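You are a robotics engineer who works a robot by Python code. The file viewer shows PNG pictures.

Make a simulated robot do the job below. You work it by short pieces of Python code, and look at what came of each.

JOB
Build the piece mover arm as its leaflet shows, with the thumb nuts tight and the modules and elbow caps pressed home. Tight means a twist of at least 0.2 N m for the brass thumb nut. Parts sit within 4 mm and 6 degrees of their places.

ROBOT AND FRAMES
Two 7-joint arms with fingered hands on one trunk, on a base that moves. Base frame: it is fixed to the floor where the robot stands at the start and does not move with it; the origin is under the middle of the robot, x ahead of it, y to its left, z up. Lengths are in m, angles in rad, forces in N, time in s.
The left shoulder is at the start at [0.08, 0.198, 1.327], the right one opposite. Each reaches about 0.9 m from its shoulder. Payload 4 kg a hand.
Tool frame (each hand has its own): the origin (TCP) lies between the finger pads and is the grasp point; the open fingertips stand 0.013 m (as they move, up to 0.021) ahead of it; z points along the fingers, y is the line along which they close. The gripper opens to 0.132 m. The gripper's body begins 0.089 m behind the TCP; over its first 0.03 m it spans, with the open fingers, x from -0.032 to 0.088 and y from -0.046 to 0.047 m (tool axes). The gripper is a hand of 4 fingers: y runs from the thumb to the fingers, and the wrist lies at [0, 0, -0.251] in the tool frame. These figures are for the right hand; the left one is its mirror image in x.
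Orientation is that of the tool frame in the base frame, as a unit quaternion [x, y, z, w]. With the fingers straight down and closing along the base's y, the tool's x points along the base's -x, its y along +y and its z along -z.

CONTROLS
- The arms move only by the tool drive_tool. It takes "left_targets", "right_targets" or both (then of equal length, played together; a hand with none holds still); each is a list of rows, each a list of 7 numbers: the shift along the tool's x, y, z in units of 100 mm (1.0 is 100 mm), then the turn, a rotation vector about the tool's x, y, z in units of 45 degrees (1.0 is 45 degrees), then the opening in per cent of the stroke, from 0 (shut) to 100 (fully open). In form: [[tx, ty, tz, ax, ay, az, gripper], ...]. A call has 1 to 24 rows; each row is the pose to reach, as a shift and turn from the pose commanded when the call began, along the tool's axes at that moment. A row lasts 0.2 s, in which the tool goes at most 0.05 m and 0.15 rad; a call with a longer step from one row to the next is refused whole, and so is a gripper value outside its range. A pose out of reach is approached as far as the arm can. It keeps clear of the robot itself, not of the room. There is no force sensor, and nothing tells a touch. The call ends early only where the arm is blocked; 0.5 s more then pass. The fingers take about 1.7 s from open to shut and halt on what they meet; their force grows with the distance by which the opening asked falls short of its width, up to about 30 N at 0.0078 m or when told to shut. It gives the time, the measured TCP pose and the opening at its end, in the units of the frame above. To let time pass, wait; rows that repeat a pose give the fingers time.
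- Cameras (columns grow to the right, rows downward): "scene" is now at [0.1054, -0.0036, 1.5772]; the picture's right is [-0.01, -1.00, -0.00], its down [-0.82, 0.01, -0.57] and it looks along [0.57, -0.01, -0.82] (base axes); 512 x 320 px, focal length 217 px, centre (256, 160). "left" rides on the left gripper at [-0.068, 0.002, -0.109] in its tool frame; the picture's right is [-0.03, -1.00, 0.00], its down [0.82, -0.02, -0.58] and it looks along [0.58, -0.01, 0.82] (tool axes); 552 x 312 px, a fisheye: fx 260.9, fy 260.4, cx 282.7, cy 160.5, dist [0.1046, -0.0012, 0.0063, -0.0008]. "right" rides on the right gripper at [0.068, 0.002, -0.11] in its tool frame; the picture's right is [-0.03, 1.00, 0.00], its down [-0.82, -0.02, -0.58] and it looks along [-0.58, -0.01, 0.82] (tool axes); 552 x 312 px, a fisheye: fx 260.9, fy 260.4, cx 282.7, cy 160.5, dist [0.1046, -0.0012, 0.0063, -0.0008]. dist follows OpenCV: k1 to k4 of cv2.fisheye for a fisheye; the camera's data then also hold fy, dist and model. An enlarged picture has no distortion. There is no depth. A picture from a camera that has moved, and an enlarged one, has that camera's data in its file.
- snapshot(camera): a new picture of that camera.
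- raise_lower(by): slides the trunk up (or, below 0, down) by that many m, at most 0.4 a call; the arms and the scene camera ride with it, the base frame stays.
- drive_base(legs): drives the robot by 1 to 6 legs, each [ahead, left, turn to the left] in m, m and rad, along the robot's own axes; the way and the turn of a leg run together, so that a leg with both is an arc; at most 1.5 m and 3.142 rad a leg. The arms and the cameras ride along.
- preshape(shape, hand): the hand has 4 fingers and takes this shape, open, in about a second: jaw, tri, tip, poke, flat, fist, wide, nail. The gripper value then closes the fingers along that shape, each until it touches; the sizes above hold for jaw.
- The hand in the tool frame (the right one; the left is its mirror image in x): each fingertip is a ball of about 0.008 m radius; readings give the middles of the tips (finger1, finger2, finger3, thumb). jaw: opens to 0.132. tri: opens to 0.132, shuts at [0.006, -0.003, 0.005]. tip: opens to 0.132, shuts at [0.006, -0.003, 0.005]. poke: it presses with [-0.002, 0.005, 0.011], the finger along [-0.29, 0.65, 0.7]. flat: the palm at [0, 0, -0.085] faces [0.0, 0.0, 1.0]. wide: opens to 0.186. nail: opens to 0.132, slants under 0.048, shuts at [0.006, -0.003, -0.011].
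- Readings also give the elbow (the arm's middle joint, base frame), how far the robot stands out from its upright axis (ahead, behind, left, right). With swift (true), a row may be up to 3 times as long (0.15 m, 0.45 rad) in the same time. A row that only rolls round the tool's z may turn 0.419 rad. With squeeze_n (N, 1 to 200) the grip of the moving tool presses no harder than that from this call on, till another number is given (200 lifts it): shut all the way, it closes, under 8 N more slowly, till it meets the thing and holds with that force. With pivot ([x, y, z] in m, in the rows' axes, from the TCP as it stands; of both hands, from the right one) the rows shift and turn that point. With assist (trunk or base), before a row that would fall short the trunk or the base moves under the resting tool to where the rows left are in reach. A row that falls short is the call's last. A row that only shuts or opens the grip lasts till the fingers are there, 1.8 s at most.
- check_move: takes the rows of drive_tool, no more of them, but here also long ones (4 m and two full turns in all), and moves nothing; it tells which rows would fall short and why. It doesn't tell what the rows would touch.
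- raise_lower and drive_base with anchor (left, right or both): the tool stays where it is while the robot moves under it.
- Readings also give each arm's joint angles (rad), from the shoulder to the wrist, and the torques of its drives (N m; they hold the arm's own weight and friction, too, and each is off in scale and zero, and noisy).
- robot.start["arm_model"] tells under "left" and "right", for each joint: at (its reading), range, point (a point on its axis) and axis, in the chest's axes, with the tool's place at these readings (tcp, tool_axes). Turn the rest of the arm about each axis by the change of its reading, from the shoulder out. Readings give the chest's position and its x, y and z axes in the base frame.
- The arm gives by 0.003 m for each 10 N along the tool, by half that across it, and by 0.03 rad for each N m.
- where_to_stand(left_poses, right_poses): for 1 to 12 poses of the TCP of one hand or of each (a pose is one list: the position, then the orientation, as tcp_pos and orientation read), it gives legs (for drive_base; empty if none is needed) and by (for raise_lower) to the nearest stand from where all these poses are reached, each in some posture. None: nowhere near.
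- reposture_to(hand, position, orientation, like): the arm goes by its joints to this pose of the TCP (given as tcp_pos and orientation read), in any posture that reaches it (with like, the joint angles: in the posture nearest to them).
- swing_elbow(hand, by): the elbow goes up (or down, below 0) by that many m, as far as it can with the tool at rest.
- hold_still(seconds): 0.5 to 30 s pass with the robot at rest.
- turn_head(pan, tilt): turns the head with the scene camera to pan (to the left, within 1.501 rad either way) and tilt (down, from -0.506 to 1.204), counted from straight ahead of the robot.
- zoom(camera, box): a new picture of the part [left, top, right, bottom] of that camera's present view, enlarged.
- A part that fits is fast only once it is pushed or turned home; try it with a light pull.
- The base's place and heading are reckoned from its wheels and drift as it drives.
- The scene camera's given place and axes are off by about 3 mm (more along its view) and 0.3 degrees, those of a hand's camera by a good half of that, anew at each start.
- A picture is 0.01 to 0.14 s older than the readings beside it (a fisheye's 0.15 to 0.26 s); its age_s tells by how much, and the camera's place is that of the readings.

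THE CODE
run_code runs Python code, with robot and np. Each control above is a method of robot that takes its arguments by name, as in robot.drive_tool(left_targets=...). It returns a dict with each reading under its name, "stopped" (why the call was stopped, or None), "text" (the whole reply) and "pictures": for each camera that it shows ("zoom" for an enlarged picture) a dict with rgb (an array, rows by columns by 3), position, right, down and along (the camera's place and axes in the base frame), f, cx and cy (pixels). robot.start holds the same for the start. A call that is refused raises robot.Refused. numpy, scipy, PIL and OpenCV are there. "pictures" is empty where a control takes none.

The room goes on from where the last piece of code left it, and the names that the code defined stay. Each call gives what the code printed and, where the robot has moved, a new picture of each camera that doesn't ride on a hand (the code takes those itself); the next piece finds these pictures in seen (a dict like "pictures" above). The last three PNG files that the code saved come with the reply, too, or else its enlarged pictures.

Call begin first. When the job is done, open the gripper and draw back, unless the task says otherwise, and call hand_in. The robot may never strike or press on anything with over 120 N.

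Request:
begin()

```text
The code runs in /workdir/runs/start0.
time: 0.0
left_tcp_pos: [0.3707, 0.1138, 0.9843]
left_orientation: [0.0, 1.0, 0.0, 0.0]
left_grip_width: 0.1318
left_shape: jaw
left_fingertips: [[-0.0189, 0.0742, 0.0046], [0.0187, 0.0743, 0.005], [0.0185, -0.0736, 0.0047], [-0.0178, -0.0745, 0.0048]]
left_joint angles: [-0.278, -0.88, 1.662, 1.278, 1.862, 2.843, -2.571]
left_joint torques: [0.95, 3.95, 10.16, 6.55, -0.12, 0.07, 0.13]
left_elbow: [0.0974, 0.1917, 1.1267]
right_tcp_pos: [0.5242, -0.6282, 0.9836]
right_orientation: [0.0, 1.0, 0.0, -0.001]
right_grip_width: 0.132
right_shape: jaw
right_fingertips: [[0.018, 0.0745, 0.0042], [-0.0172, 0.0738, 0.0047], [-0.0181, -0.0742, 0.005], [0.0179, -0.0741, 0.0048]]
right_joint angles: [0.771, 1.222, -0.323, 0.935, 2.292, 2.314, -0.051]
right_joint torques: [0.61, 23.6, 11.77, 4.5, -0.06, 0.03, 0.14]
right_elbow: [0.3058, -0.4178, 1.1906]
trunk travel left (down, up): [-0.736, 0.104]
robot x, y, heading: [-0.0022, -0.0003, 0.001]
stands out: [0.578, 0.275, 0.299, 0.711]
chest position: [0.0035, -0.0022, 1.3267]
chest axes: [[1.0, 0.0, -0.002], [0.0, 1.0, 0.0016], [0.002, -0.0016, 1.0]]
head pan, tilt: [-0.016, 0.958]
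at 0 s; pictures: scene
```

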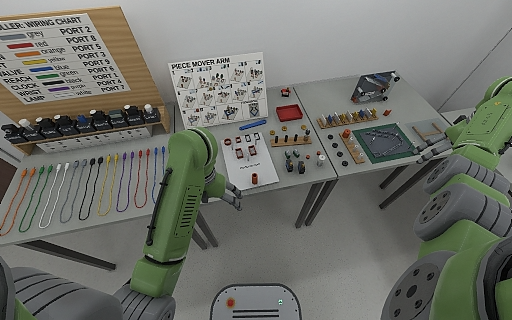

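```python
print(robot.start.keys())
print(robot.start['arm_model'])
r=robot.zoom(camera='scene',box=[160,45,280,135])
r=robot.zoom(camera='scene',box=[210,110,340,200])
```

```text
dict_keys(['stopped', 'text', 'time', 'left_tcp_pos', 'left_orientation', 'left_grip_width', 'left_shape', 'left_fingertips', 'left_joint angles', 'left_joint torques', 'left_elbow', 'right_tcp_pos', 'right_orientation', 'right_grip_width', 'right_shape', 'right_fingertips', 'right_joint angles', 'right_joint torques', 'right_elbow', 'trunk travel left (down, up)', 'robot x, y, heading', 'stands out', 'chest position', 'chest axes', 'head pan, tilt', 'pictures', 'arm_model'])
{'left': {'at': [-0.27821, -0.88034, 1.66086, 1.27706, 1.86296, 2.84332, -2.57122], 'range': [[-1.8675, 1.8675], [-1.15192, 2.16421], [-0.45379, 1.65806], [0.03491, 2.56563], [-2.86234, 2.86234], [-2.86234, 2.86234], [-3.00197, 3.00197]], 'point': [[0.0771, 0.1998, 0.1], [0.0773, 0.1996, 0.0], [-0.047, 0.235, -0.1073], [0.0915, 0.1954, -0.2009], [0.1906, 0.167, -0.1868], [0.3668, 0.1168, -0.0893], [0.367, 0.1167, -0.1593]], 'axis': [[-0.002, 0.0016, 1.0], [-0.2746, -0.9616, 0.0009], [-0.2746, -0.9616, 0.0009], [-0.2746, -0.9616, 0.0009], [-0.8489, 0.242, -0.4699], [-0.7306, 0.4686, 0.4967], [-0.0033, 0.0023, 1.0]], 'slides': [False, False, False, False, False, False, False], 'tcp': [0.3676, 0.1163, -0.3407], 'tool_axes': [[-1.0, -0.0001, -0.0033], [-0.0001, 1.0, -0.0023], [0.0033, -0.0023, -1.0]]}, 'right': {'at': [0.77074, 1.22138, -0.32358, 0.9348, 2.29127, 2.31466, -0.05044], 'range': [[-1.8675, 1.8675], [-1.15192, 2.16421], [-0.45379, 1.65806], [0.03491, 2.56563], [-2.86234, 2.86234], [-2.86234, 2.86234], [-3.00197, 3.00197]], 'point': [[0.0771, -0.1953, 0.1007], [0.0773, -0.1955, 0.0006], [0.1906, -0.3055, -0.0565],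 [0.3011, -0.4127, -0.1326], [0.3755, -0.4849, -0.1419], [0.5192, -0.6244, -0.0877], [0.5194, -0.6246, -0.1577]], 'axis': [[0.002, -0.0016, -1.0], [-0.6966, -0.7174, -0.0003], [-0.6966, -0.7174, -0.0003], [-0.6966, -0.7174, -0.0003], [0.6925, -0.6725, 0.2613], [0.8664, -0.0448, -0.4973], [0.0032, -0.0023, -1.0]], 'slides': [False, False, False, False, False, False, False], 'tcp': [0.52, -0.625, -0.339], 'tool_axes': [[-1.0, 0.0, -0.0032], [0.0, 1.0, -0.0023], [0.0032, -0.0023, -1.0]]}}
at 0 s; pictures: 002_zoom.png, 003_zoom.png
```

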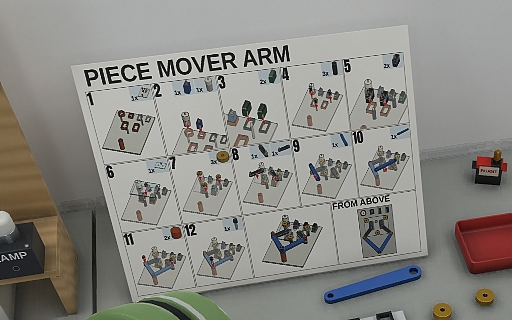

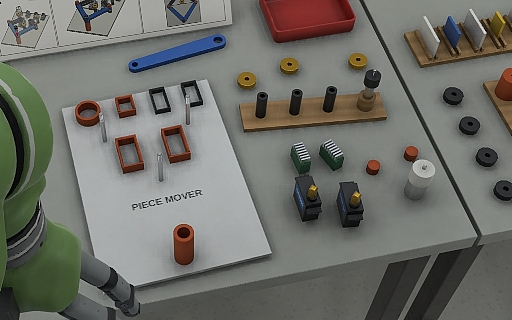

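```python
r=robot.zoom(camera='scene',box=[175,58,225,98])
r=robot.zoom(camera='scene',box=[218,55,268,95])
r=robot.zoom(camera='scene',box=[260,60,460,185])
print({k:(v if k!='rgb' else v.shape) for k,v in r['pictures']['zoom'].items()})
```

```text
{'position': array([ 0.1054, -0.0036,  1.5772]), 'right': array([-0.015 , -0.9999, -0.0015]), 'down': array([-0.8193,  0.0132, -0.5732]), 'along': array([ 0.5731, -0.0074, -0.8194]), 'f': 555.8, 'cx': -10.2, 'cy': 256.0, 'age_s': 0.041, 'rgb': (320, 512, 3)}
at 0 s; pictures: 004_zoom.png, 005_zoom.png, 006_zoom.png
```

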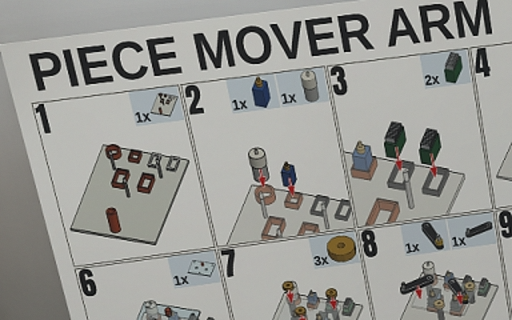

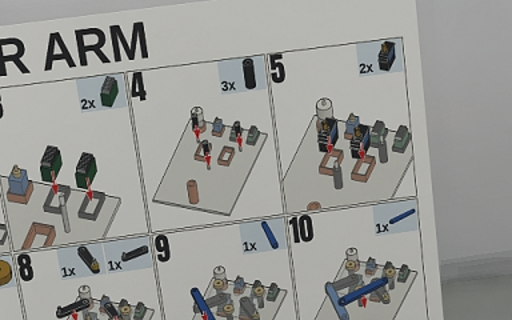

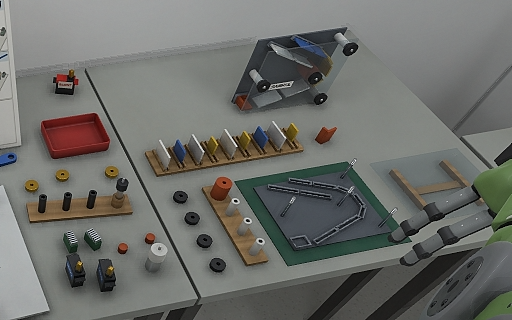

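```python
import numpy as np, cv2, pickle
from PIL import Image
from scipy.spatial.transform import Rotation as Rot, Slerp
np.set_printoptions(precision=4,suppress=True,linewidth=150)
S=dict(robot.start)
def upd(r):
    for k,v in r.items():
        if k not in('pictures','text','stopped'): S[k]=v
    if r.get('stopped'): print('STOPPED:',r['stopped'])
    return r
def pose(h): return np.array(S[h+'_tcp_pos'],float),Rot.from_quat(S[h+'_orientation'])
PICS={}
def save(p,name,scale=1):
    im=Image.fromarray(np.asarray(p['rgb']).astype(np.uint8))
    if scale!=1: im=im.resize((int(im.width*scale),int(im.height*scale)),Image.LANCZOS)
    im.save(name+'.png')
def snap(cam,name=None,scale=2):
    r=robot.snapshot(camera=cam); upd(r); p=r['pictures'][cam]
    if name: PICS[name]=p; save(p,name,scale)
    return p
def zoom(cam,box,name=None,scale=1):
    r=robot.zoom(camera=cam,box=[int(b) for b in box]); upd(r); p=r['pictures']['zoom']
    if name: PICS[name]=p; save(p,name,scale)
    return p
def ray(p,u,v):
    if p.get('dist') is not None and len(p.get('dist'))>0:
        K=np.array([[p['f'],0,p['cx']],[0,p.get('fy',p['f']),p['cy']],[0,0,1.]])
        x,y=cv2.fisheye.undistortPoints(np.array([[[u,v]]],float),K,np.array(p['dist'],float))[0,0]
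    else:
        x=(u-p['cx'])/p['f']; y=(v-p['cy'])/p.get('fy',p['f'])
    d=x*np.array(p['right'])+y*np.array(p['down'])+np.array(p['along'])
    return np.array(p['position'],float),d/np.linalg.norm(d)
def onz(p,u,v,z):
    o,d=ray(p,u,v); return o+d*(z-o[2])/d[2]
def proj(p,X):
    X=np.atleast_2d(X)-np.array(p['position'])
    c=np.stack([X@np.array(p['right']),X@np.array(p['down']),X@np.array(p['along'])],1)
    if p.get('dist') is not None and len(p.get('dist'))>0:
        r=np.hypot(c[:,0],c[:,1]); th=np.arctan2(r,c[:,2]); k=p['dist']
        td=th*(1+k[0]*th**2+k[1]*th**4+k[2]*th**6+k[3]*th**8)
        x=c[:,0]/np.maximum(r,1e-12)*td; y=c[:,1]/np.maximum(r,1e-12)*td
    else: x=c[:,0]/c[:,2]; y=c[:,1]/c[:,2]
    return np.stack([x*p['f']+p['cx'],y*p.get('fy',p['f'])+p['cy']],1).squeeze()
def tri(obs):
    A=np.zeros((3,3));b=np.zeros(3);R=[]
    for p,u,v in obs:
        o,d=ray(p,u,v);M=np.eye(3)-np.outer(d,d);A+=M;b+=M@o;R.append((o,M))
    X=np.linalg.solve(A,b)
    return X,[round(float(np.linalg.norm(M@(X-o)))*1000,2) for o,M in R]
p=snap('left','l0'); print({k:v for k,v in p.items() if k!='rgb'})
p=snap('right','r0')
p=snap('scene','s0')
print(robot.start['time'], S['time'])
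```

```text
{'position': array([0.4391, 0.1132, 1.0934]), 'right': array([ 0.0256, -0.9997,  0.0004]), 'down': array([-0.8161, -0.0206,  0.5774]), 'along': array([-0.5772, -0.0151, -0.8164]), 'f': 260.9, 'cx': 282.7, 'cy': 160.5, 'fy': 260.4, 'dist': array([ 0.1046, -0.0012,  0.0063, -0.0008]), 'model': 'fisheye', 'age_s': 0.176}
0.0 0.0
at 0 s; pictures: l0.png, r0.png, s0.png
```

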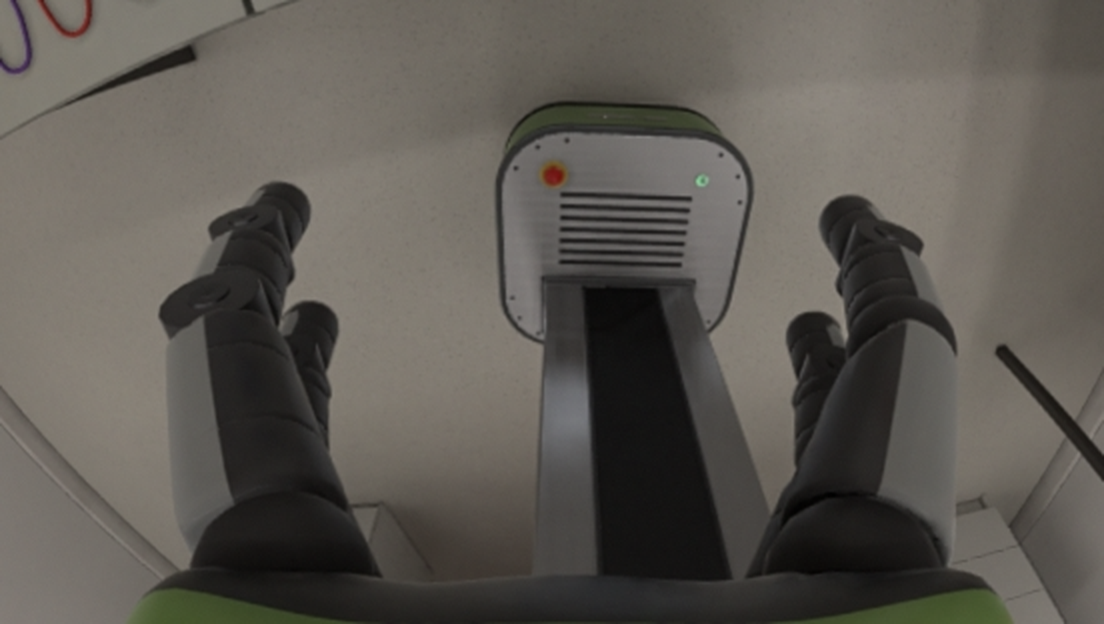

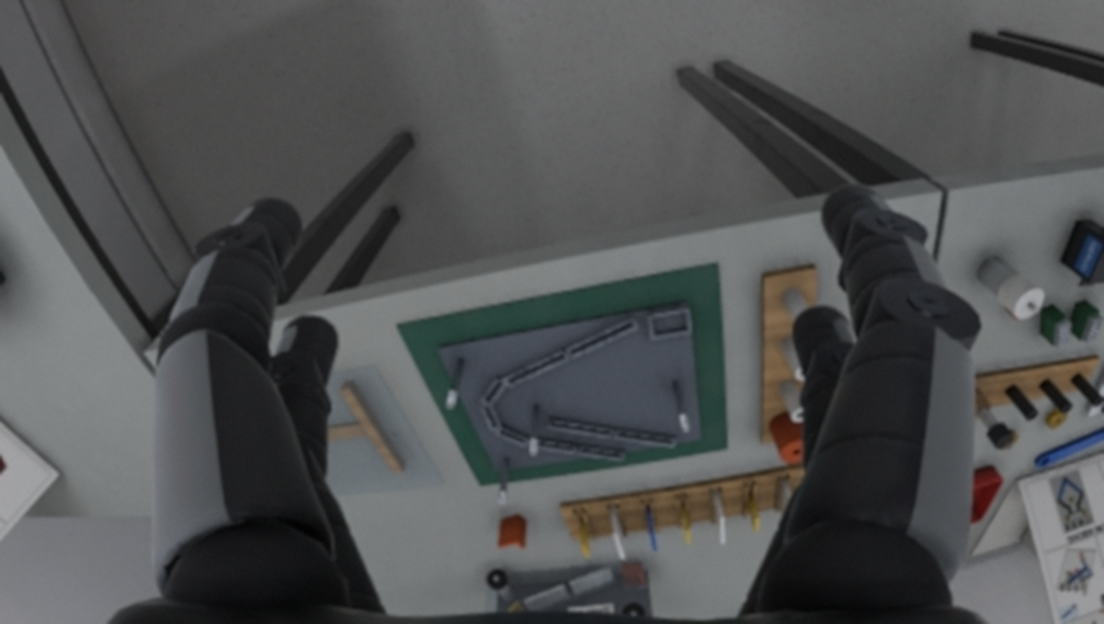

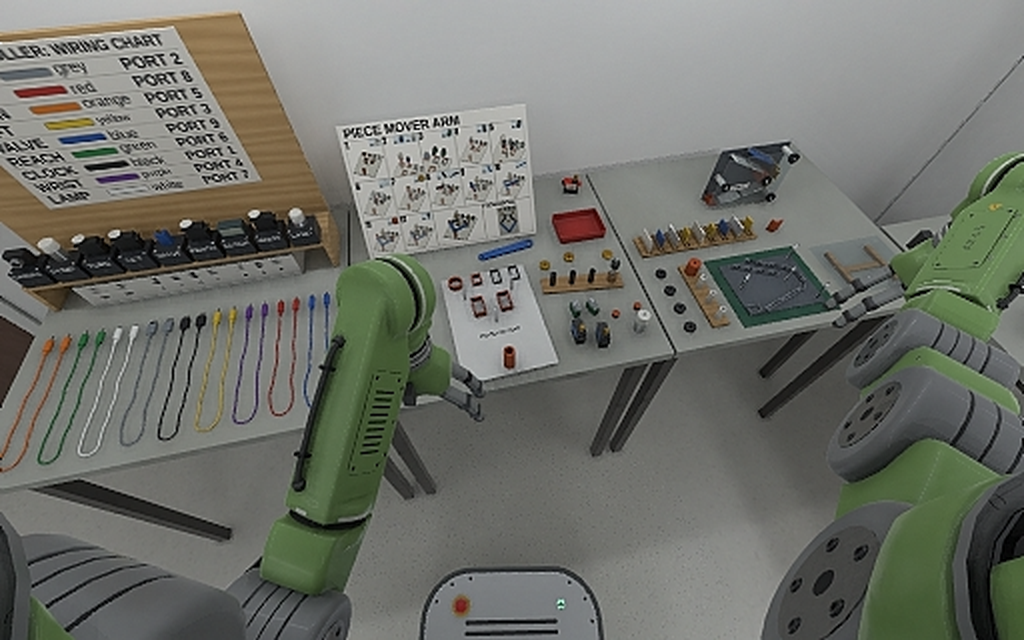

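```python
s0,r0=PICS['s0'],PICS['r0']
X,e=tri([(s0,675/2,354/2),(r0,945/2,190/2)]);print(X,e)
X2,e=tri([(s0,643/2,313/2),(r0,1030/2,302/2)]);print(X2,e)
zt=X[2]
for n,(u,v) in dict(fr=(675,354),fl=(400,403),ffl=(0,485),br=(587,172),bl=(350,208),boardFR=(557,362),boardBR=(521,262),boardBL=(442,278),leafR=(538,233),leafL=(372,258)).items(): print(n,onz(s0,u/2,v/2,zt))
```

```text
[ 0.5726 -0.3574  0.7756] [0.61, 0.61]
[ 0.6376 -0.2878  0.8308] [2.81, 2.81]
fr [ 0.5719 -0.3574  0.7756]
fl [0.4683 0.2148 0.7756]
ffl [0.3217 0.9073 0.7756]
br [ 1.1965 -0.2406  0.7756]
bl [1.0492 0.4292 0.7756]
boardFR [ 0.5564 -0.1041  0.7756]
boardBR [ 0.8416 -0.0359  0.7756]
boardBL [0.7926 0.1565 0.7756]
leafR [ 0.9431 -0.0831  0.7756]
leafL [0.8611 0.3369 0.7756]
at 0 s; pictures: none, as the robot has not moved
```

```python
GRIP={'left':100.,'right':100.}
def down(yaw_deg):
    # fingers straight down; yaw 0 = closing along base y, tool x along -x
    return Rot.from_euler('z',yaw_deg,degrees=True)*Rot.from_quat([0,1,0,0])
def mkrows(p0,R0,wps,g0,step=0.04,astep=0.13):
    # wps: list of (pos,Rot,grip); returns absolute list
    out=[];p,R,g=p0,R0,g0
    for (p1,R1,g1) in wps:
        p1=np.array(p1,float)
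        dv=(R.inv()*R1).as_rotvec()
        n=max(1,int(np.ceil(np.linalg.norm(p1-p)/step-1e-9)),int(np.ceil(np.linalg.norm(dv)/astep-1e-9)))
        for i in range(1,n+1):
            t=i/n; out.append((p+(p1-p)*t,R*Rot.from_rotvec(dv*t),g1))
        p,R,g=p1,R1,g1
    return out
def rel(p0,R0,ab):
    return [list(R0.inv().apply(p-p0)*10)+list((R0.inv()*R).as_rotvec()/(np.pi/4))+[float(g)] for p,R,g in ab]
CMD={h:pose(h) for h in('left','right')}
def run(h,ab,p0,R0,**kw):
    r=None
    for i in range(0,len(ab),24):
        ch=ab[i:i+24]
        r=upd(robot.drive_tool(**{h+'_targets':rel(p0,R0,ch)},**kw))
        p0,R0=ch[-1][0],ch[-1][1]; GRIP[h]=ch[-1][2]; CMD[h]=(p0,R0)
        if r['stopped']:
            print(r['text'][:600]); CMD[h]=pose(h); break
    return r
def move(h,pos=None,R=None,g=None,step=0.04,astep=0.13,frm='meas',**kw):
    p0,R0=pose(h) if frm=='meas' else CMD[h]
    pos=p0 if pos is None else np.array(pos,float); R=R0 if R is None else R; g=GRIP[h] if g is None else g
    return run(h,mkrows(p0,R0,[(pos,R,g)],GRIP[h],step,astep),p0,R0,**kw)
def check(h,wps):
    p0,R0=pose(h)
    r=robot.check_move(**{h+'_targets':rel(p0,R0,[(np.array(p,float),R,GRIP[h]) for p,R in wps])}); return r['text']
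def st(h):
    p,R=pose(h); m=R.as_matrix()
    print(h,'t=%.1f'%S['time'],p,'z',m[:,2],'yaw %.1f'%np.degrees(np.arctan2(-m[0,1],m[1,1])),'w',S[h+'_grip_width'],'q',np.array(S[h+'_joint angles']))
r=move('left',[0.33,0.40,1.02]); st('left'); print(r['text'])
r=move('right',[0.35,-0.45,1.02]); st('right')
```

```text
left t=1.6 [0.3645 0.1496 0.9867] z [ 0.004  0.002 -1.   ] yaw 0.0 w 0.1318 q [-0.164 -0.969  1.679  1.349  1.881  2.82  -2.665]
time: 1.6
left_tcp_pos: [0.3645, 0.1496, 0.9867]
left_orientation: [0.0, 1.0, 0.001, 0.002]
left_grip_width: 0.1318
left_shape: jaw
left_fingertips: [[-0.0189, 0.0742, 0.0046], [0.0187, 0.0743, 0.005], [0.0185, -0.0736, 0.0047], [-0.0178, -0.0745, 0.0048]]
left_joint angles: [-0.164, -0.969, 1.679, 1.349, 1.881, 2.82, -2.665]
left_joint torques: [1.02, 2.95, 9.81, 6.82, -0.1, -0.04, 0.1]
left_elbow: [0.0799, 0.1967, 1.1289]
left hand out of reach, approached as far as the arm can: row 2 (row 2: joint 3, 6 at its end (1 is at the shoulder); short by 0.039 m and 0.0 rad)
right_tcp_pos: [0.5243, -0.6279, 0.9835]
right_orientation: [0.0, 1.0, 0.001, -0.002]
right_grip_width: 0.132
right_shape: jaw
right_fingertips: [[0.018, 0.0745, 0.0042], [-0.0172, 0.0738, 0.0047], [-0.0181, -0.0742, 0.005], [0.0179, -0.0741, 0.0048]]
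right_joint angles: [0.77, 1.223, -0.323, 0.929, 2.293, 2.313, -0.049]
right_joint torques: [0.5, 23.97, 11.7, 4.2, -0.07, -0.02, 0.16]
right_elbow: [0.3026, -0.4166, 1.1978]
left joints allow a turn about the tool's z of: [0.175, -5.585]
trunk travel left (down, up): [-0.736, 0.104]
robot x, y, heading: [-0.0022, -0.0003, 0.001]
stands out: [0.579, 0.275, 0.279, 0.711]
chest position: [0.0034, -0.0021, 1.3267]
chest axes: [[1.0, 0.0, -0.002], [0.0, 1.0, 0.0015], [0.002, -0.0015, 1.0]]
head pan, tilt: [-0.016, 0.958]
STOPPED: stopped in row 7 (right hand): the arm was blocked; the commanded pose is now the measured one
time: 4.2
left_tcp_pos: [0.3645, 0.1495, 0.9867]
left_orientation: [0.0, 1.0, 0.001, 0.002]
left_grip_width: 0.1318
left_shape: jaw
left_fingertips: [[-0.0189, 0.0742, 0.0046], [0.0187, 0.0743, 0.005], [0.0185, -0.0736, 0.0047], [-0.0178, -0.0745, 0.0048]]
left_joint angles: [-0.166, -0.714, 1.194, 1.585, 1.861, 2.843, -2.684]
left_joint torques: [0.88, 3.22, 8.97, 6.47, -0.1, 0.0, 0.1]
left_elbow: [0.0823, 0.1972, 1.1262]
right_tcp_pos: [0.4391, -0.5416, 0.993]
right_orientation: [0.0, 1.0, -0.018, 0.02]
right_grip_width: 0.132
right_shape: jaw
right_fingertips: [[0.018, 0.0745, 0.0042], [-0.
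right t=4.2 [ 0.4391 -0.5416  0.993 ] z [ 0.04   -0.036  -0.9986] yaw -0.0 w 0.132 q [ 0.763  0.785 -0.482  1.817  1.826  2.883 -0.508]
at 4 s; pictures: scene
```

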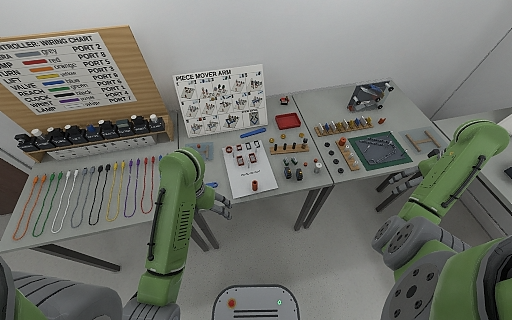

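```python
from scipy.optimize import least_squares
AM=robot.start['arm_model']
def fk_chest(h,q,full=False):
    m=AM[h]; Rm=np.eye(3); t=np.zeros(3); pts=[]
    for i in range(7):
        a=np.array(m['axis'][i]);a=a/np.linalg.norm(a);p=np.array(m['point'][i])
        pts.append(Rm@p+t)
        Ri=Rot.from_rotvec(a*(q[i]-m['at'][i])).as_matrix()
        t=Rm@(p-Ri@p)+t; Rm=Rm@Ri
    T=Rm@np.array(m['tcp'])+t; A=Rm@np.array(m['tool_axes']).T
    return (T,A,np.array(pts)) if full else (T,A)
def chest(): return np.array(S['chest position']),np.array(S['chest axes']).T
def fk(h,q):
    c,C=chest();T,A=fk_chest(h,q);return c+C@T,C@A
for h in('left','right'):
    print(fk(h,S[h+'_joint angles']),pose(h)[0])
print(S['chest position'],S['trunk travel left (down, up)'])
def ik_chest(h,T,A,q0,w=0.0):
    lo,hi=np.array(AM[h]['range']).T
    def f(q):
        t,a=fk_chest(h,q); return np.r_[(t-T)*5,Rot.from_matrix(a@A.T).as_rotvec(),w*(q-q0)]
    s=least_squares(f,np.clip(q0,lo+1e-3,hi-1e-3),bounds=(lo,hi),xtol=1e-6,ftol=1e-8,max_nfev=60)
    return s.x,np.linalg.norm(s.fun[:6])
for h in ('left','right'):
    T,A,P=fk_chest(h,np.zeros(7),True); print(h,T,A,P)
```

```text
(array([0.3631, 0.1511, 0.9875]), array([[-1.    , -0.0003,  0.0093],
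       [-0.0003,  1.    , -0.0002],
       [-0.0093, -0.0002, -1.    ]])) [0.3645 0.1495 0.9867]
(array([ 0.4381, -0.5395,  0.9946]), array([[-0.9992,  0.0009,  0.0401],
       [-0.0006,  0.9993, -0.0376],
       [-0.0401, -0.0376, -0.9985]])) [ 0.4391 -0.5416  0.993 ]
[0.0021, -0.0013, 1.3849] [-0.795, 0.045]
left [ 0.0792  0.1981 -0.8925] [[-0.0001  1.      0.002 ]
 [ 1.      0.0001 -0.0016]
 [-0.0016  0.002  -1.    ]] [[ 0.0771  0.1998  0.1   ]
 [ 0.0773  0.1996  0.    ]
 [ 0.0777  0.1994 -0.168 ]
 [ 0.1141  0.1991 -0.3359]
 [ 0.0783  0.1989 -0.4336]
 [ 0.0788  0.1986 -0.6411]
 [ 0.0789  0.1984 -0.7111]]
right [ 0.079  -0.1968 -0.8917] [[-0.0001  1.      0.0019]
 [ 1.      0.0001 -0.0016]
 [-0.0016  0.0019 -1.    ]] [[ 0.0771 -0.1953  0.1007]
 [ 0.0773 -0.1955  0.0006]
 [ 0.0776 -0.1958 -0.1673]
 [ 0.114  -0.196  -0.3352]
 [ 0.0781 -0.1961 -0.4329]
 [ 0.0785 -0.1964 -0.6404]
 [ 0.0786 -0.1965 -0.7104]]
at 4 s; pictures: none, as the robot has not moved
```

```python
h='right'
lo,hi=np.array(AM[h]['range']).T
# planar sampling
import itertools
pts=[]
q2=np.linspace(lo[1],hi[1],40);q3=np.linspace(lo[2],hi[2],25);q4=np.linspace(lo[3],hi[3],35)
for a in q2:
  for b in q3:
    for c in q4:
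        q=np.array([0,a,b,c,0,0,0]);T,A,P=fk_chest(h,q,True)
        d=P[5]-P[4];d/=np.linalg.norm(d)
        pts.append([P[5][0]-0.077,P[5][2],np.degrees(np.arcsin(d[2]))])
pts=np.array(pts)
for zc in (-0.05,-0.1,-0.15,-0.2,-0.25,-0.3,-0.35,-0.4):
    for lim in (26,15):
        m=(abs(pts[:,1]-zc)<0.008)&(pts[:,2]<lim)&(pts[:,0]>0)
        print('wrist z',zc,'TCP z at chest1.42: %.2f'%(1.42+zc-0.251),'lim',lim,'r',pts[m,0].min().round(3),pts[m,0].max().round(3))
```

```text
wrist z -0.05 TCP z at chest1.42: 1.12 lim 26 r 0.428 0.646
wrist z -0.05 TCP z at chest1.42: 1.12 lim 15 r 0.483 0.646
wrist z -0.1 TCP z at chest1.42: 1.07 lim 26 r 0.002 0.64
wrist z -0.1 TCP z at chest1.42: 1.07 lim 15 r 0.002 0.64
wrist z -0.15 TCP z at chest1.42: 1.02 lim 26 r 0.075 0.63
wrist z -0.15 TCP z at chest1.42: 1.02 lim 15 r 0.298 0.63
wrist z -0.2 TCP z at chest1.42: 0.97 lim 26 r 0.045 0.615
wrist z -0.2 TCP z at chest1.42: 0.97 lim 15 r 0.045 0.615
wrist z -0.25 TCP z at chest1.42: 0.92 lim 26 r 0.002 0.599
wrist z -0.25 TCP z at chest1.42: 0.92 lim 15 r 0.002 0.599
wrist z -0.3 TCP z at chest1.42: 0.87 lim 26 r 0.005 0.576
wrist z -0.3 TCP z at chest1.42: 0.87 lim 15 r 0.005 0.576
wrist z -0.35 TCP z at chest1.42: 0.82 lim 26 r 0.004 0.546
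wrist z -0.35 TCP z at chest1.42: 0.82 lim 15 r 0.004 0.546
wrist z -0.4 TCP z at chest1.42: 0.77 lim 26 r 0.0 0.512
wrist z -0.4 TCP z at chest1.42: 0.77 lim 15 r 0.0 0.512
at 4 s; pictures: none, as the robot has not moved
```

```python
r=upd(robot.drive_base(legs=[[0.0,-0.03,0.195],[0.17,-0.08,0]])); print(r['text'])
```

```text
time: 7.2
left_tcp_pos: [0.5151, 0.1412, 0.9876]
left_orientation: [-0.096, 0.995, 0.001, 0.003]
left_grip_width: 0.1318
left_shape: jaw
left_fingertips: [[-0.0189, 0.0742, 0.0046], [0.0187, 0.0743, 0.005], [0.0185, -0.0736, 0.0047], [-0.0178, -0.0745, 0.0048]]
left_joint angles: [-0.166, -0.716, 1.194, 1.587, 1.859, 2.845, -2.684]
left_joint torques: [1.37, 3.28, 9.19, 6.29, -0.08, -0.11, 0.1]
left_elbow: [0.2246, 0.1356, 1.1244]
right_tcp_pos: [0.7224, -0.5234, 0.9933]
right_orientation: [-0.097, 0.995, -0.017, 0.02]
right_grip_width: 0.132
right_shape: jaw
right_fingertips: [[0.018, 0.0745, 0.0042], [-0.0172, 0.0738, 0.0047], [-0.0181, -0.0742, 0.005], [0.0179, -0.0741, 0.0048]]
right_joint angles: [0.763, 0.785, -0.482, 1.819, 1.824, 2.885, -0.51]
right_joint torques: [0.99, 17.37, 8.78, 4.34, -0.1, 0.03, 0.1]
right_elbow: [0.4699, -0.3625, 1.1124]
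trunk travel left (down, up): [-0.795, 0.045]
robot x, y, heading: [0.1858, -0.0786, 0.193]
stands out: [0.491, 0.275, 0.275, 0.625]
chest position: [0.1892, -0.0787, 1.3852]
chest axes: [[0.9813, 0.1922, -0.0028], [-0.1922, 0.9814, 0.0018], [0.0031, -0.0012, 1.0]]
head pan, tilt: [-0.016, 0.958]
at 7 s; pictures: scene
```

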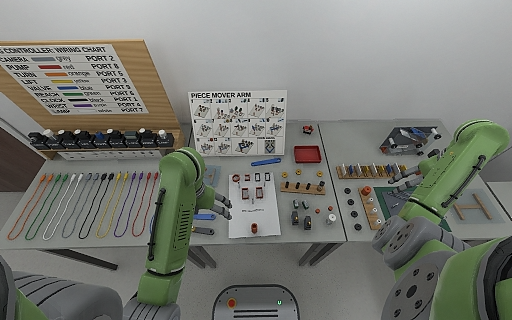

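```python
WO=np.array([0.1858,-0.0786,0]); WR=Rot.from_euler('z',0.193)
def toW(p): return WR.inv().apply(np.array(p,float)-WO)
def frW(p): return WR.apply(np.array(p,float))+WO
def pose(h): return toW(S[h+'_tcp_pos']),WR.inv()*Rot.from_quat(S[h+'_orientation'])
def chest(): return toW(S['chest position']),WR.inv().as_matrix()@np.array(S['chest axes']).T
def picW(p):
    p=dict(p); p['position']=toW(p['position'])
    for k in('right','down','along'): p[k]=WR.inv().apply(np.array(p[k],float))
    return p
def snap(cam,name=None,scale=2):
    r=robot.snapshot(camera=cam); upd(r); p=picW(r['pictures'][cam])
    if name: PICS[name]=p; save(p,name,scale)
    return p
def zoom(cam,box,name=None,scale=1):
    r=robot.zoom(camera=cam,box=[int(b) for b in box]); upd(r); p=picW(r['pictures']['zoom'])
    if name: PICS[name]=p; save(p,name,scale)
    return p
def run(h,ab,p0,R0,**kw):
    r=None
    for i in range(0,len(ab),24):
        ch=ab[i:i+24]
        r=upd(robot.drive_tool(**{h+'_targets':rel(p0,R0,ch)},**kw))
        p0,R0=ch[-1][0],ch[-1][1]; GRIP[h]=ch[-1][2]; CMD[h]=(p0,R0)
        bad=[l for l in r['text'].split('\n') if 'out of reach' in l or 'short' in l]
        if bad: print(bad)
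        if r['stopped'] or bad:
            CMD[h]=pose(h); r['bad']=True; break
    return r
CMD={h:pose(h) for h in('left','right')}
st('left');st('right')
move('left',[0.37,0.17,0.97],down(90)); st('left')
move('left',[0.33,0.45,0.97],down(179)); st('left')
move('right',[0.40,-0.45,0.97],down(0)); st('right')
```

```text
left t=7.2 [0.3653 0.1526 0.9876] z [ 0.0062  0.0014 -1.    ] yaw -0.0 w 0.1318 q [-0.166 -0.716  1.194  1.587  1.859  2.845 -2.684]
right t=7.2 [ 0.4413 -0.5395  0.9933] z [ 0.0365 -0.0377 -0.9986] yaw 0.0 w 0.132 q [ 0.763  0.785 -0.482  1.819  1.824  2.885 -0.51 ]
left t=10.5 [0.3696 0.1696 0.9698] z [ 0. -0. -1.] yaw 90.0 w 0.1318 q [-0.101 -0.611  1.021  1.656  1.829  2.88  -1.213]
left t=13.5 [0.3299 0.45   0.9702] z [ 0.0042  0.0016 -1.    ] yaw 179.0 w 0.1318 q [ 0.787 -0.342  0.92   1.489  1.836  2.875 -0.541]
['right hand out of reach, approached as far as the arm can: row 1 (row 1: joint 3, 6 at its end (1 is at the shoulder); short by 0.032 m and 0.017 rad)']
right t=14.7 [ 0.4404 -0.5352  0.9938] z [ 0.0385 -0.0379 -0.9985] yaw -0.1 w 0.132 q [ 0.763  0.773 -0.475  1.819  1.833  2.876 -0.499]
at 15 s; pictures: scene
```

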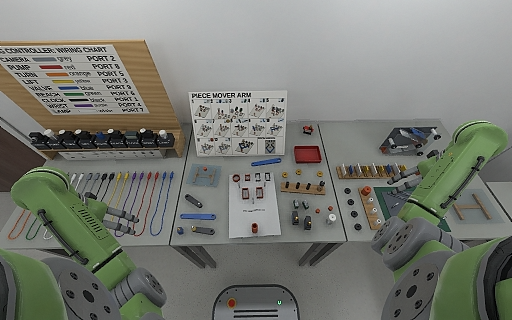

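```python
zoom('scene',[165,155,265,245],'zl',2)
zoom('scene',[255,120,355,240],'zr',2)
zoom('scene',[185,88,290,158],'zf',2)
print(PICS['zl']['rgb'].shape)
```

```text
(320, 512, 3)
at 15 s; pictures: zl.png, zr.png, zf.png
```

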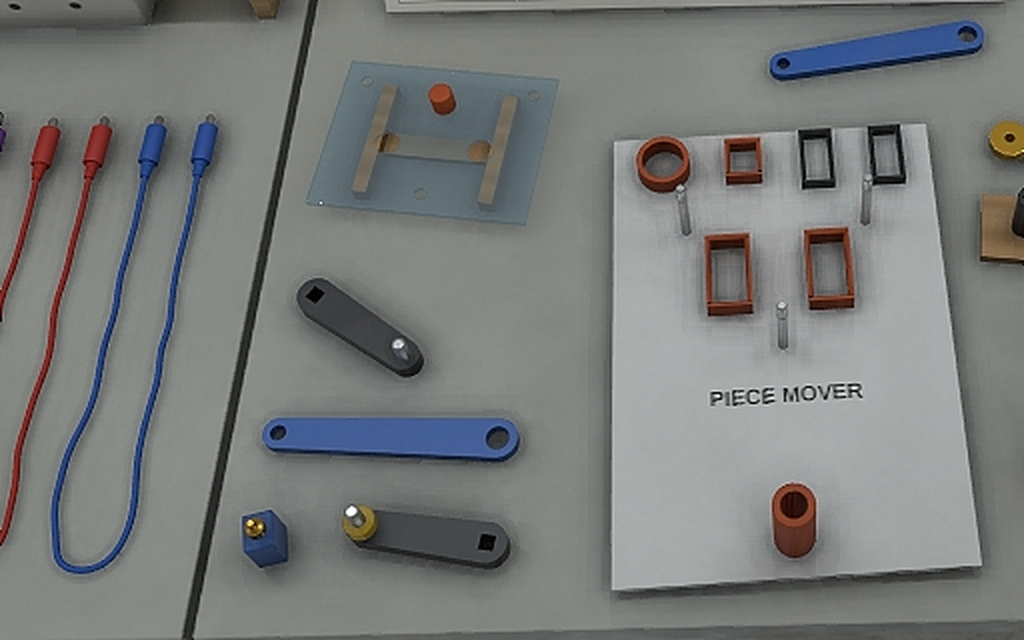

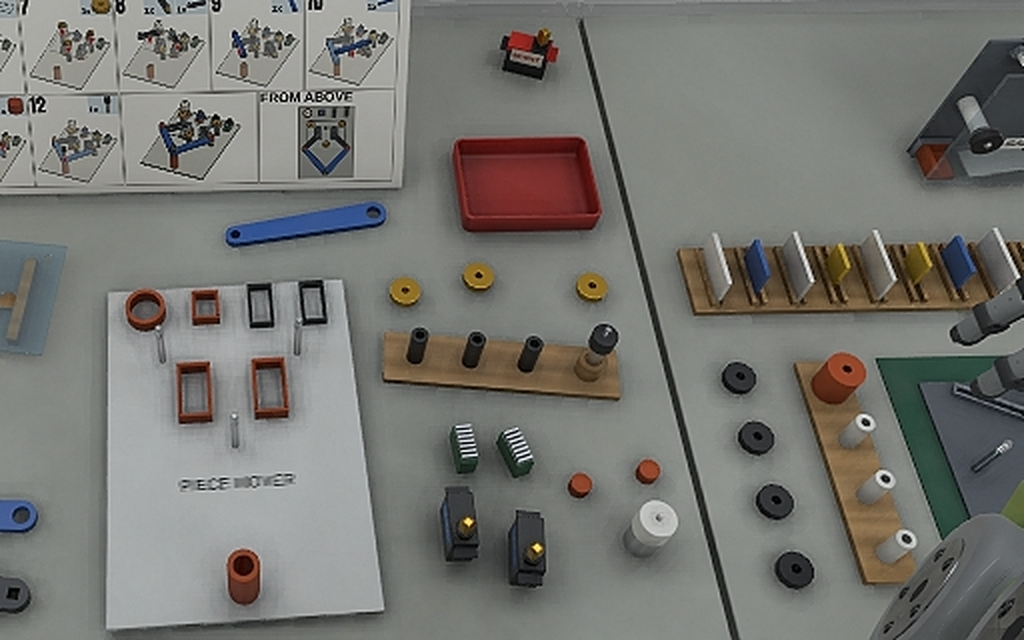

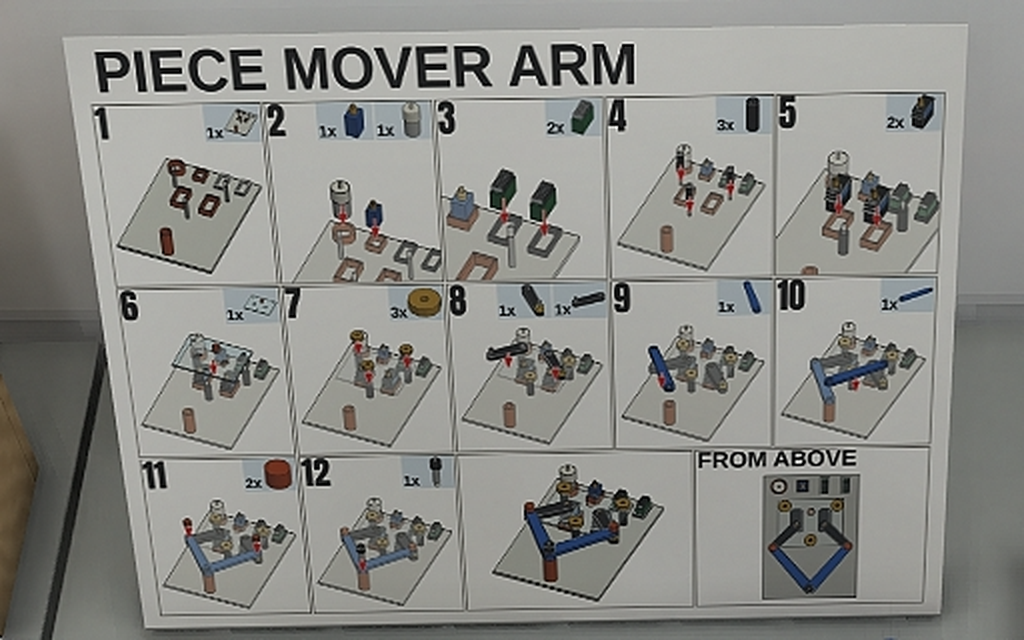

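```python
r=upd(robot.raise_lower(by=0.04)); print(S['chest position'],S['trunk travel left (down, up)'])
st('left');st('right')
print(check('right',[([0.40,-0.40,0.96],down(0))]))
print(check('right',[([0.45,-0.52,0.95],down(0)),([0.42,-0.25,0.95],down(0))]))
```

```text
[0.1876, -0.0773, 1.426] [-0.836, 0.004]
left t=15.8 [0.3302 0.4489 1.0098] z [ 0.002  -0.0002 -1.    ] yaw 179.0 w 0.1318 q [ 0.785 -0.354  0.948  1.468  1.862  2.848 -0.513]
right t=15.8 [ 0.4383 -0.5368  1.0307] z [ 0.0385 -0.0379 -0.9985] yaw -0.1 w 0.132 q [ 0.763  0.777 -0.48   1.82   1.84   2.869 -0.494]
right hand would fall short: row 1 (row 1: joint 3, 6 at its end (1 is at the shoulder); short by 0.139 m and 0.052 rad; another posture of the arm reaches the last pose; with assist the robot looks for a place from which the rows are in reach)
right fingertips at the last pose, as now bent (base frame): [[0.624, -0.325, 0.956], [0.659, -0.318, 0.956], [0.688, -0.463, 0.956], [0.652, -0.47, 0.956]]
every row is in reach
right fingertips at the last pose, as now bent (base frame): [[0.615, -0.174, 0.945], [0.65, -0.167, 0.946], [0.678, -0.312, 0.946], [0.643, -0.319, 0.946]]
at 16 s; pictures: scene
```

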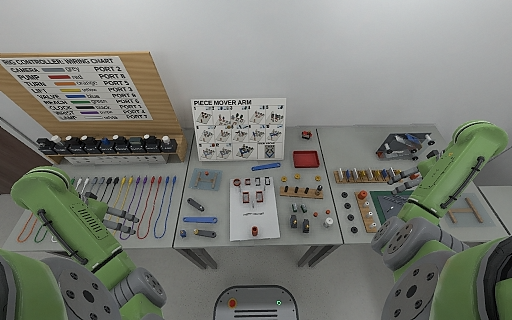

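```python
move('right',[0.45,-0.52,0.95],down(0)); st('right')
move('right',[0.45,-0.2,0.95],down(0)); st('right')
def tilt(yaw,t): # tilt fingers toward the hand's forward direction
    return Rot.from_euler('z',yaw,degrees=True)*Rot.from_euler('y',-t,degrees=True)*Rot.from_quat([0,1,0,0])
print(check('right',[([0.56,0.05,0.95],tilt(0,30))]))
```

```text
right t=16.9 [ 0.4514 -0.5192  0.9527] z [ 0.0014 -0.0062 -1.    ] yaw 0.1 w 0.132 q [ 0.719  0.679 -0.375  1.583  2.227  2.403 -0.063]
right t=19.6 [ 0.4515 -0.2023  0.9504] z [-0.0016  0.0042 -1.    ] yaw -0.0 w 0.132 q [ 0.026  0.274 -0.276  2.042  1.922  2.784  0.323]
every row is in reach
right fingertips at the last pose, as now bent (base frame): [[0.696, 0.15, 0.936], [0.727, 0.156, 0.954], [0.755, 0.01, 0.954], [0.725, 0.004, 0.936]]
at 20 s; pictures: scene
```

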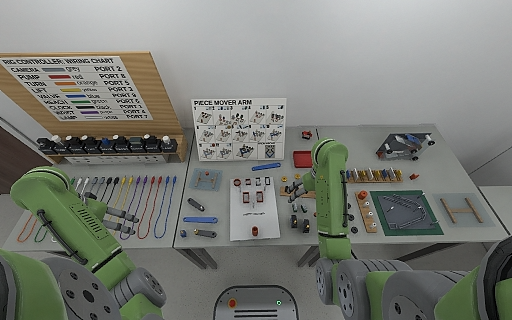

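```python
s=snap('scene')
print(onz(s,198,161,0.775),onz(s,284,158,0.775))
move('right',[0.56,0.05,0.95],tilt(0,30)); st('right')
p=snap('right','r1')
```

```text
[0.7337 0.286  0.775 ] [ 0.7462 -0.1501  0.775 ]
right t=21.7 [0.5576 0.0506 0.9506] z [ 0.5006 -0.0014 -0.8657] yaw 0.1 w 0.132 q [-0.611  0.389 -0.232  1.724  2.311  1.737  1.62 ]
at 22 s; pictures: scene, r1.png
```

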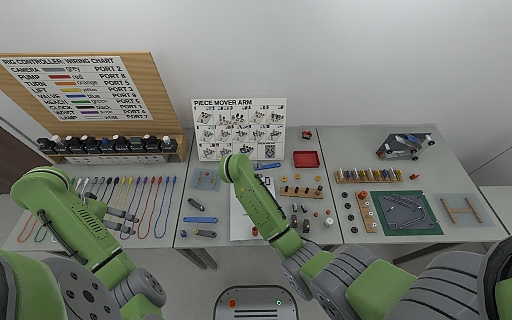

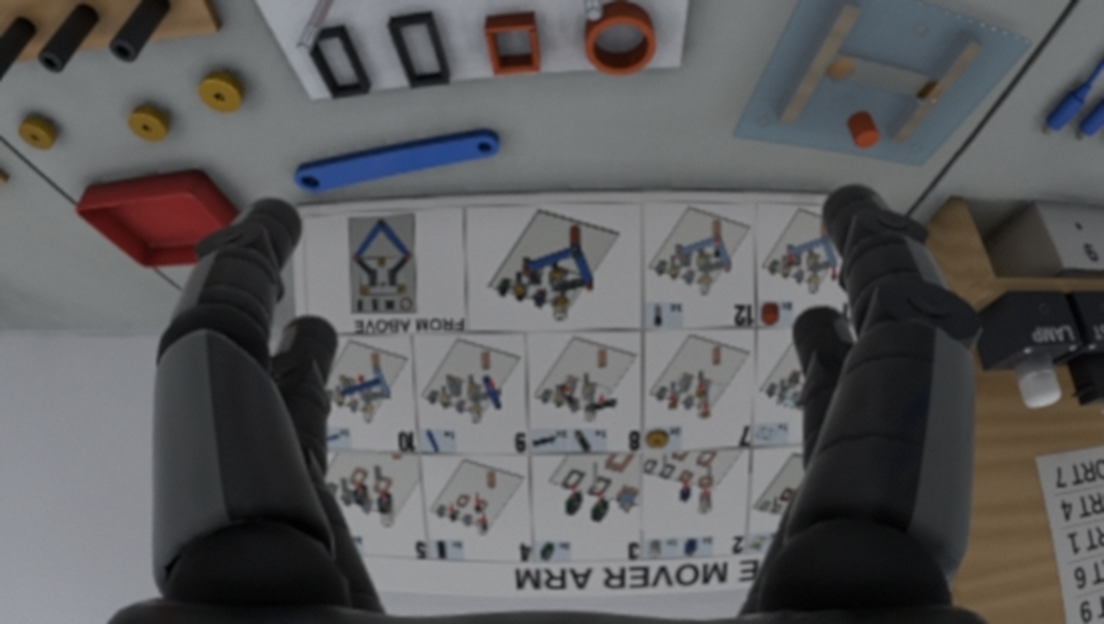

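```python
def zc(cam,u,v,w=92,name=None,scale=2,flip=False):
    W_,H_=(512,320) if cam=='scene' else (552,312)
    hh=w*H_/W_
    l=np.clip(u-w/2,0,W_-w);t=np.clip(v-hh/2,0,H_-hh)
    p=zoom(cam,[round(l),round(t),round(l+w),round(t+hh)])
    if name:
        PICS[name]=p
        q=dict(p); 
        if flip: q['rgb']=p['rgb'][::-1,::-1]
        save(q,name,scale)
    return p
zc('right',192,132,100,'a1',2,True)
zc('right',277,132,100,'a2',2,True)
zc('right',350,132,100,'a3',2,True)
print({k:(v if k!='rgb' else v.shape) for k,v in PICS['a1'].items()})
```

```text
{'position': array([0.4432, 0.0528, 1.0117]), 'right': array([0.0206, 0.9998, 0.0084]), 'down': array([ 0.4166, -0.0162,  0.9089]), 'along': array([ 0.9089, -0.0152, -0.4169]), 'f': 1288.4, 'cx': 753.8, 'cy': 428.6, 'age_s': 0.179, 'rgb': (552, 552, 3)}
at 22 s; pictures: a1.png, a2.png, a3.png
```

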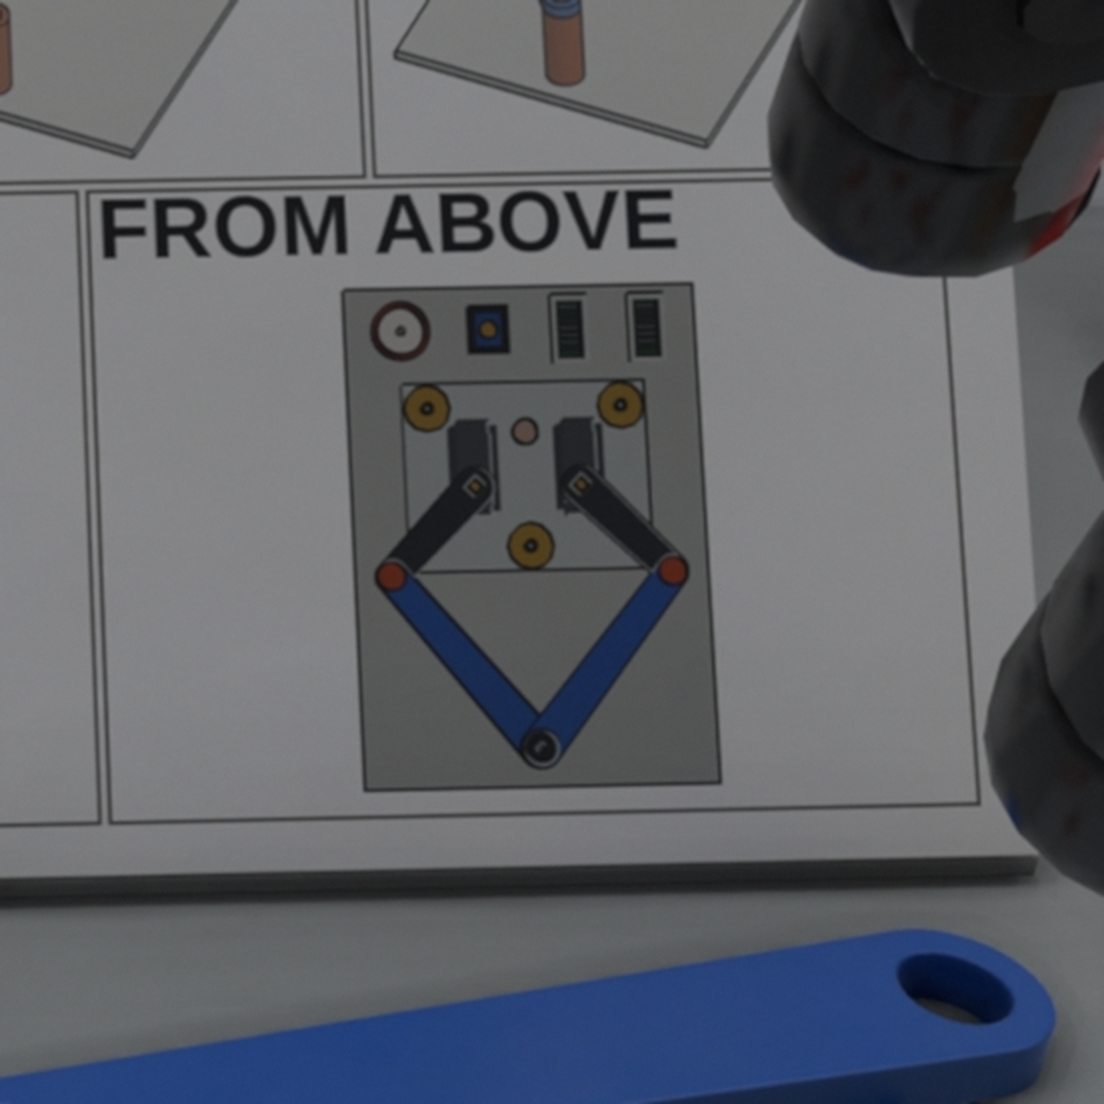

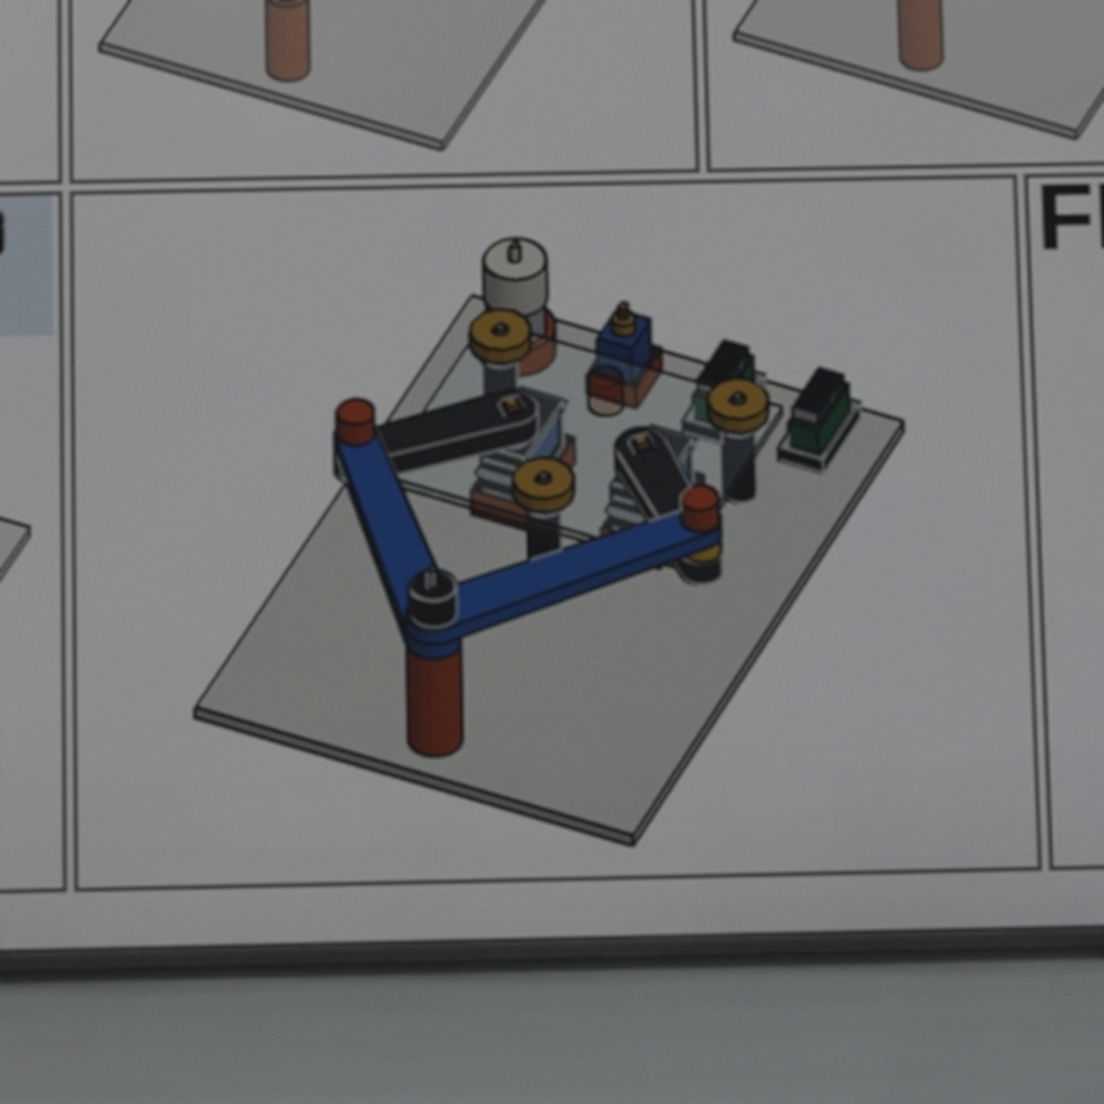

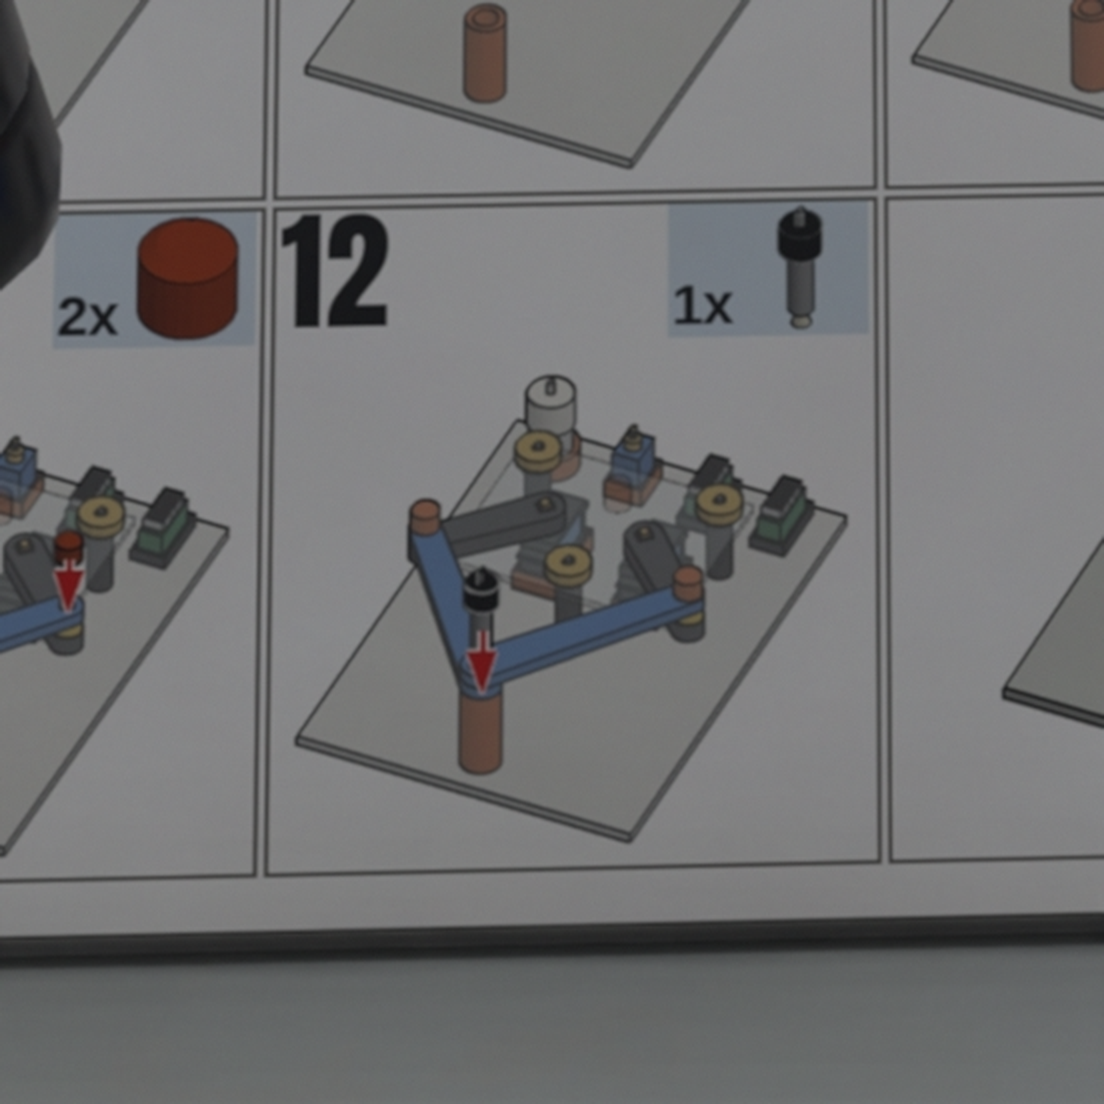

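```python
zc('right',350,196,105,'a1',2,True)
zc('right',290,196,105,'a2',2,True)
zc('right',212,196,110,'a3',2,True)
```

```text
at 22 s; pictures: a1.png, a2.png, a3.png
```

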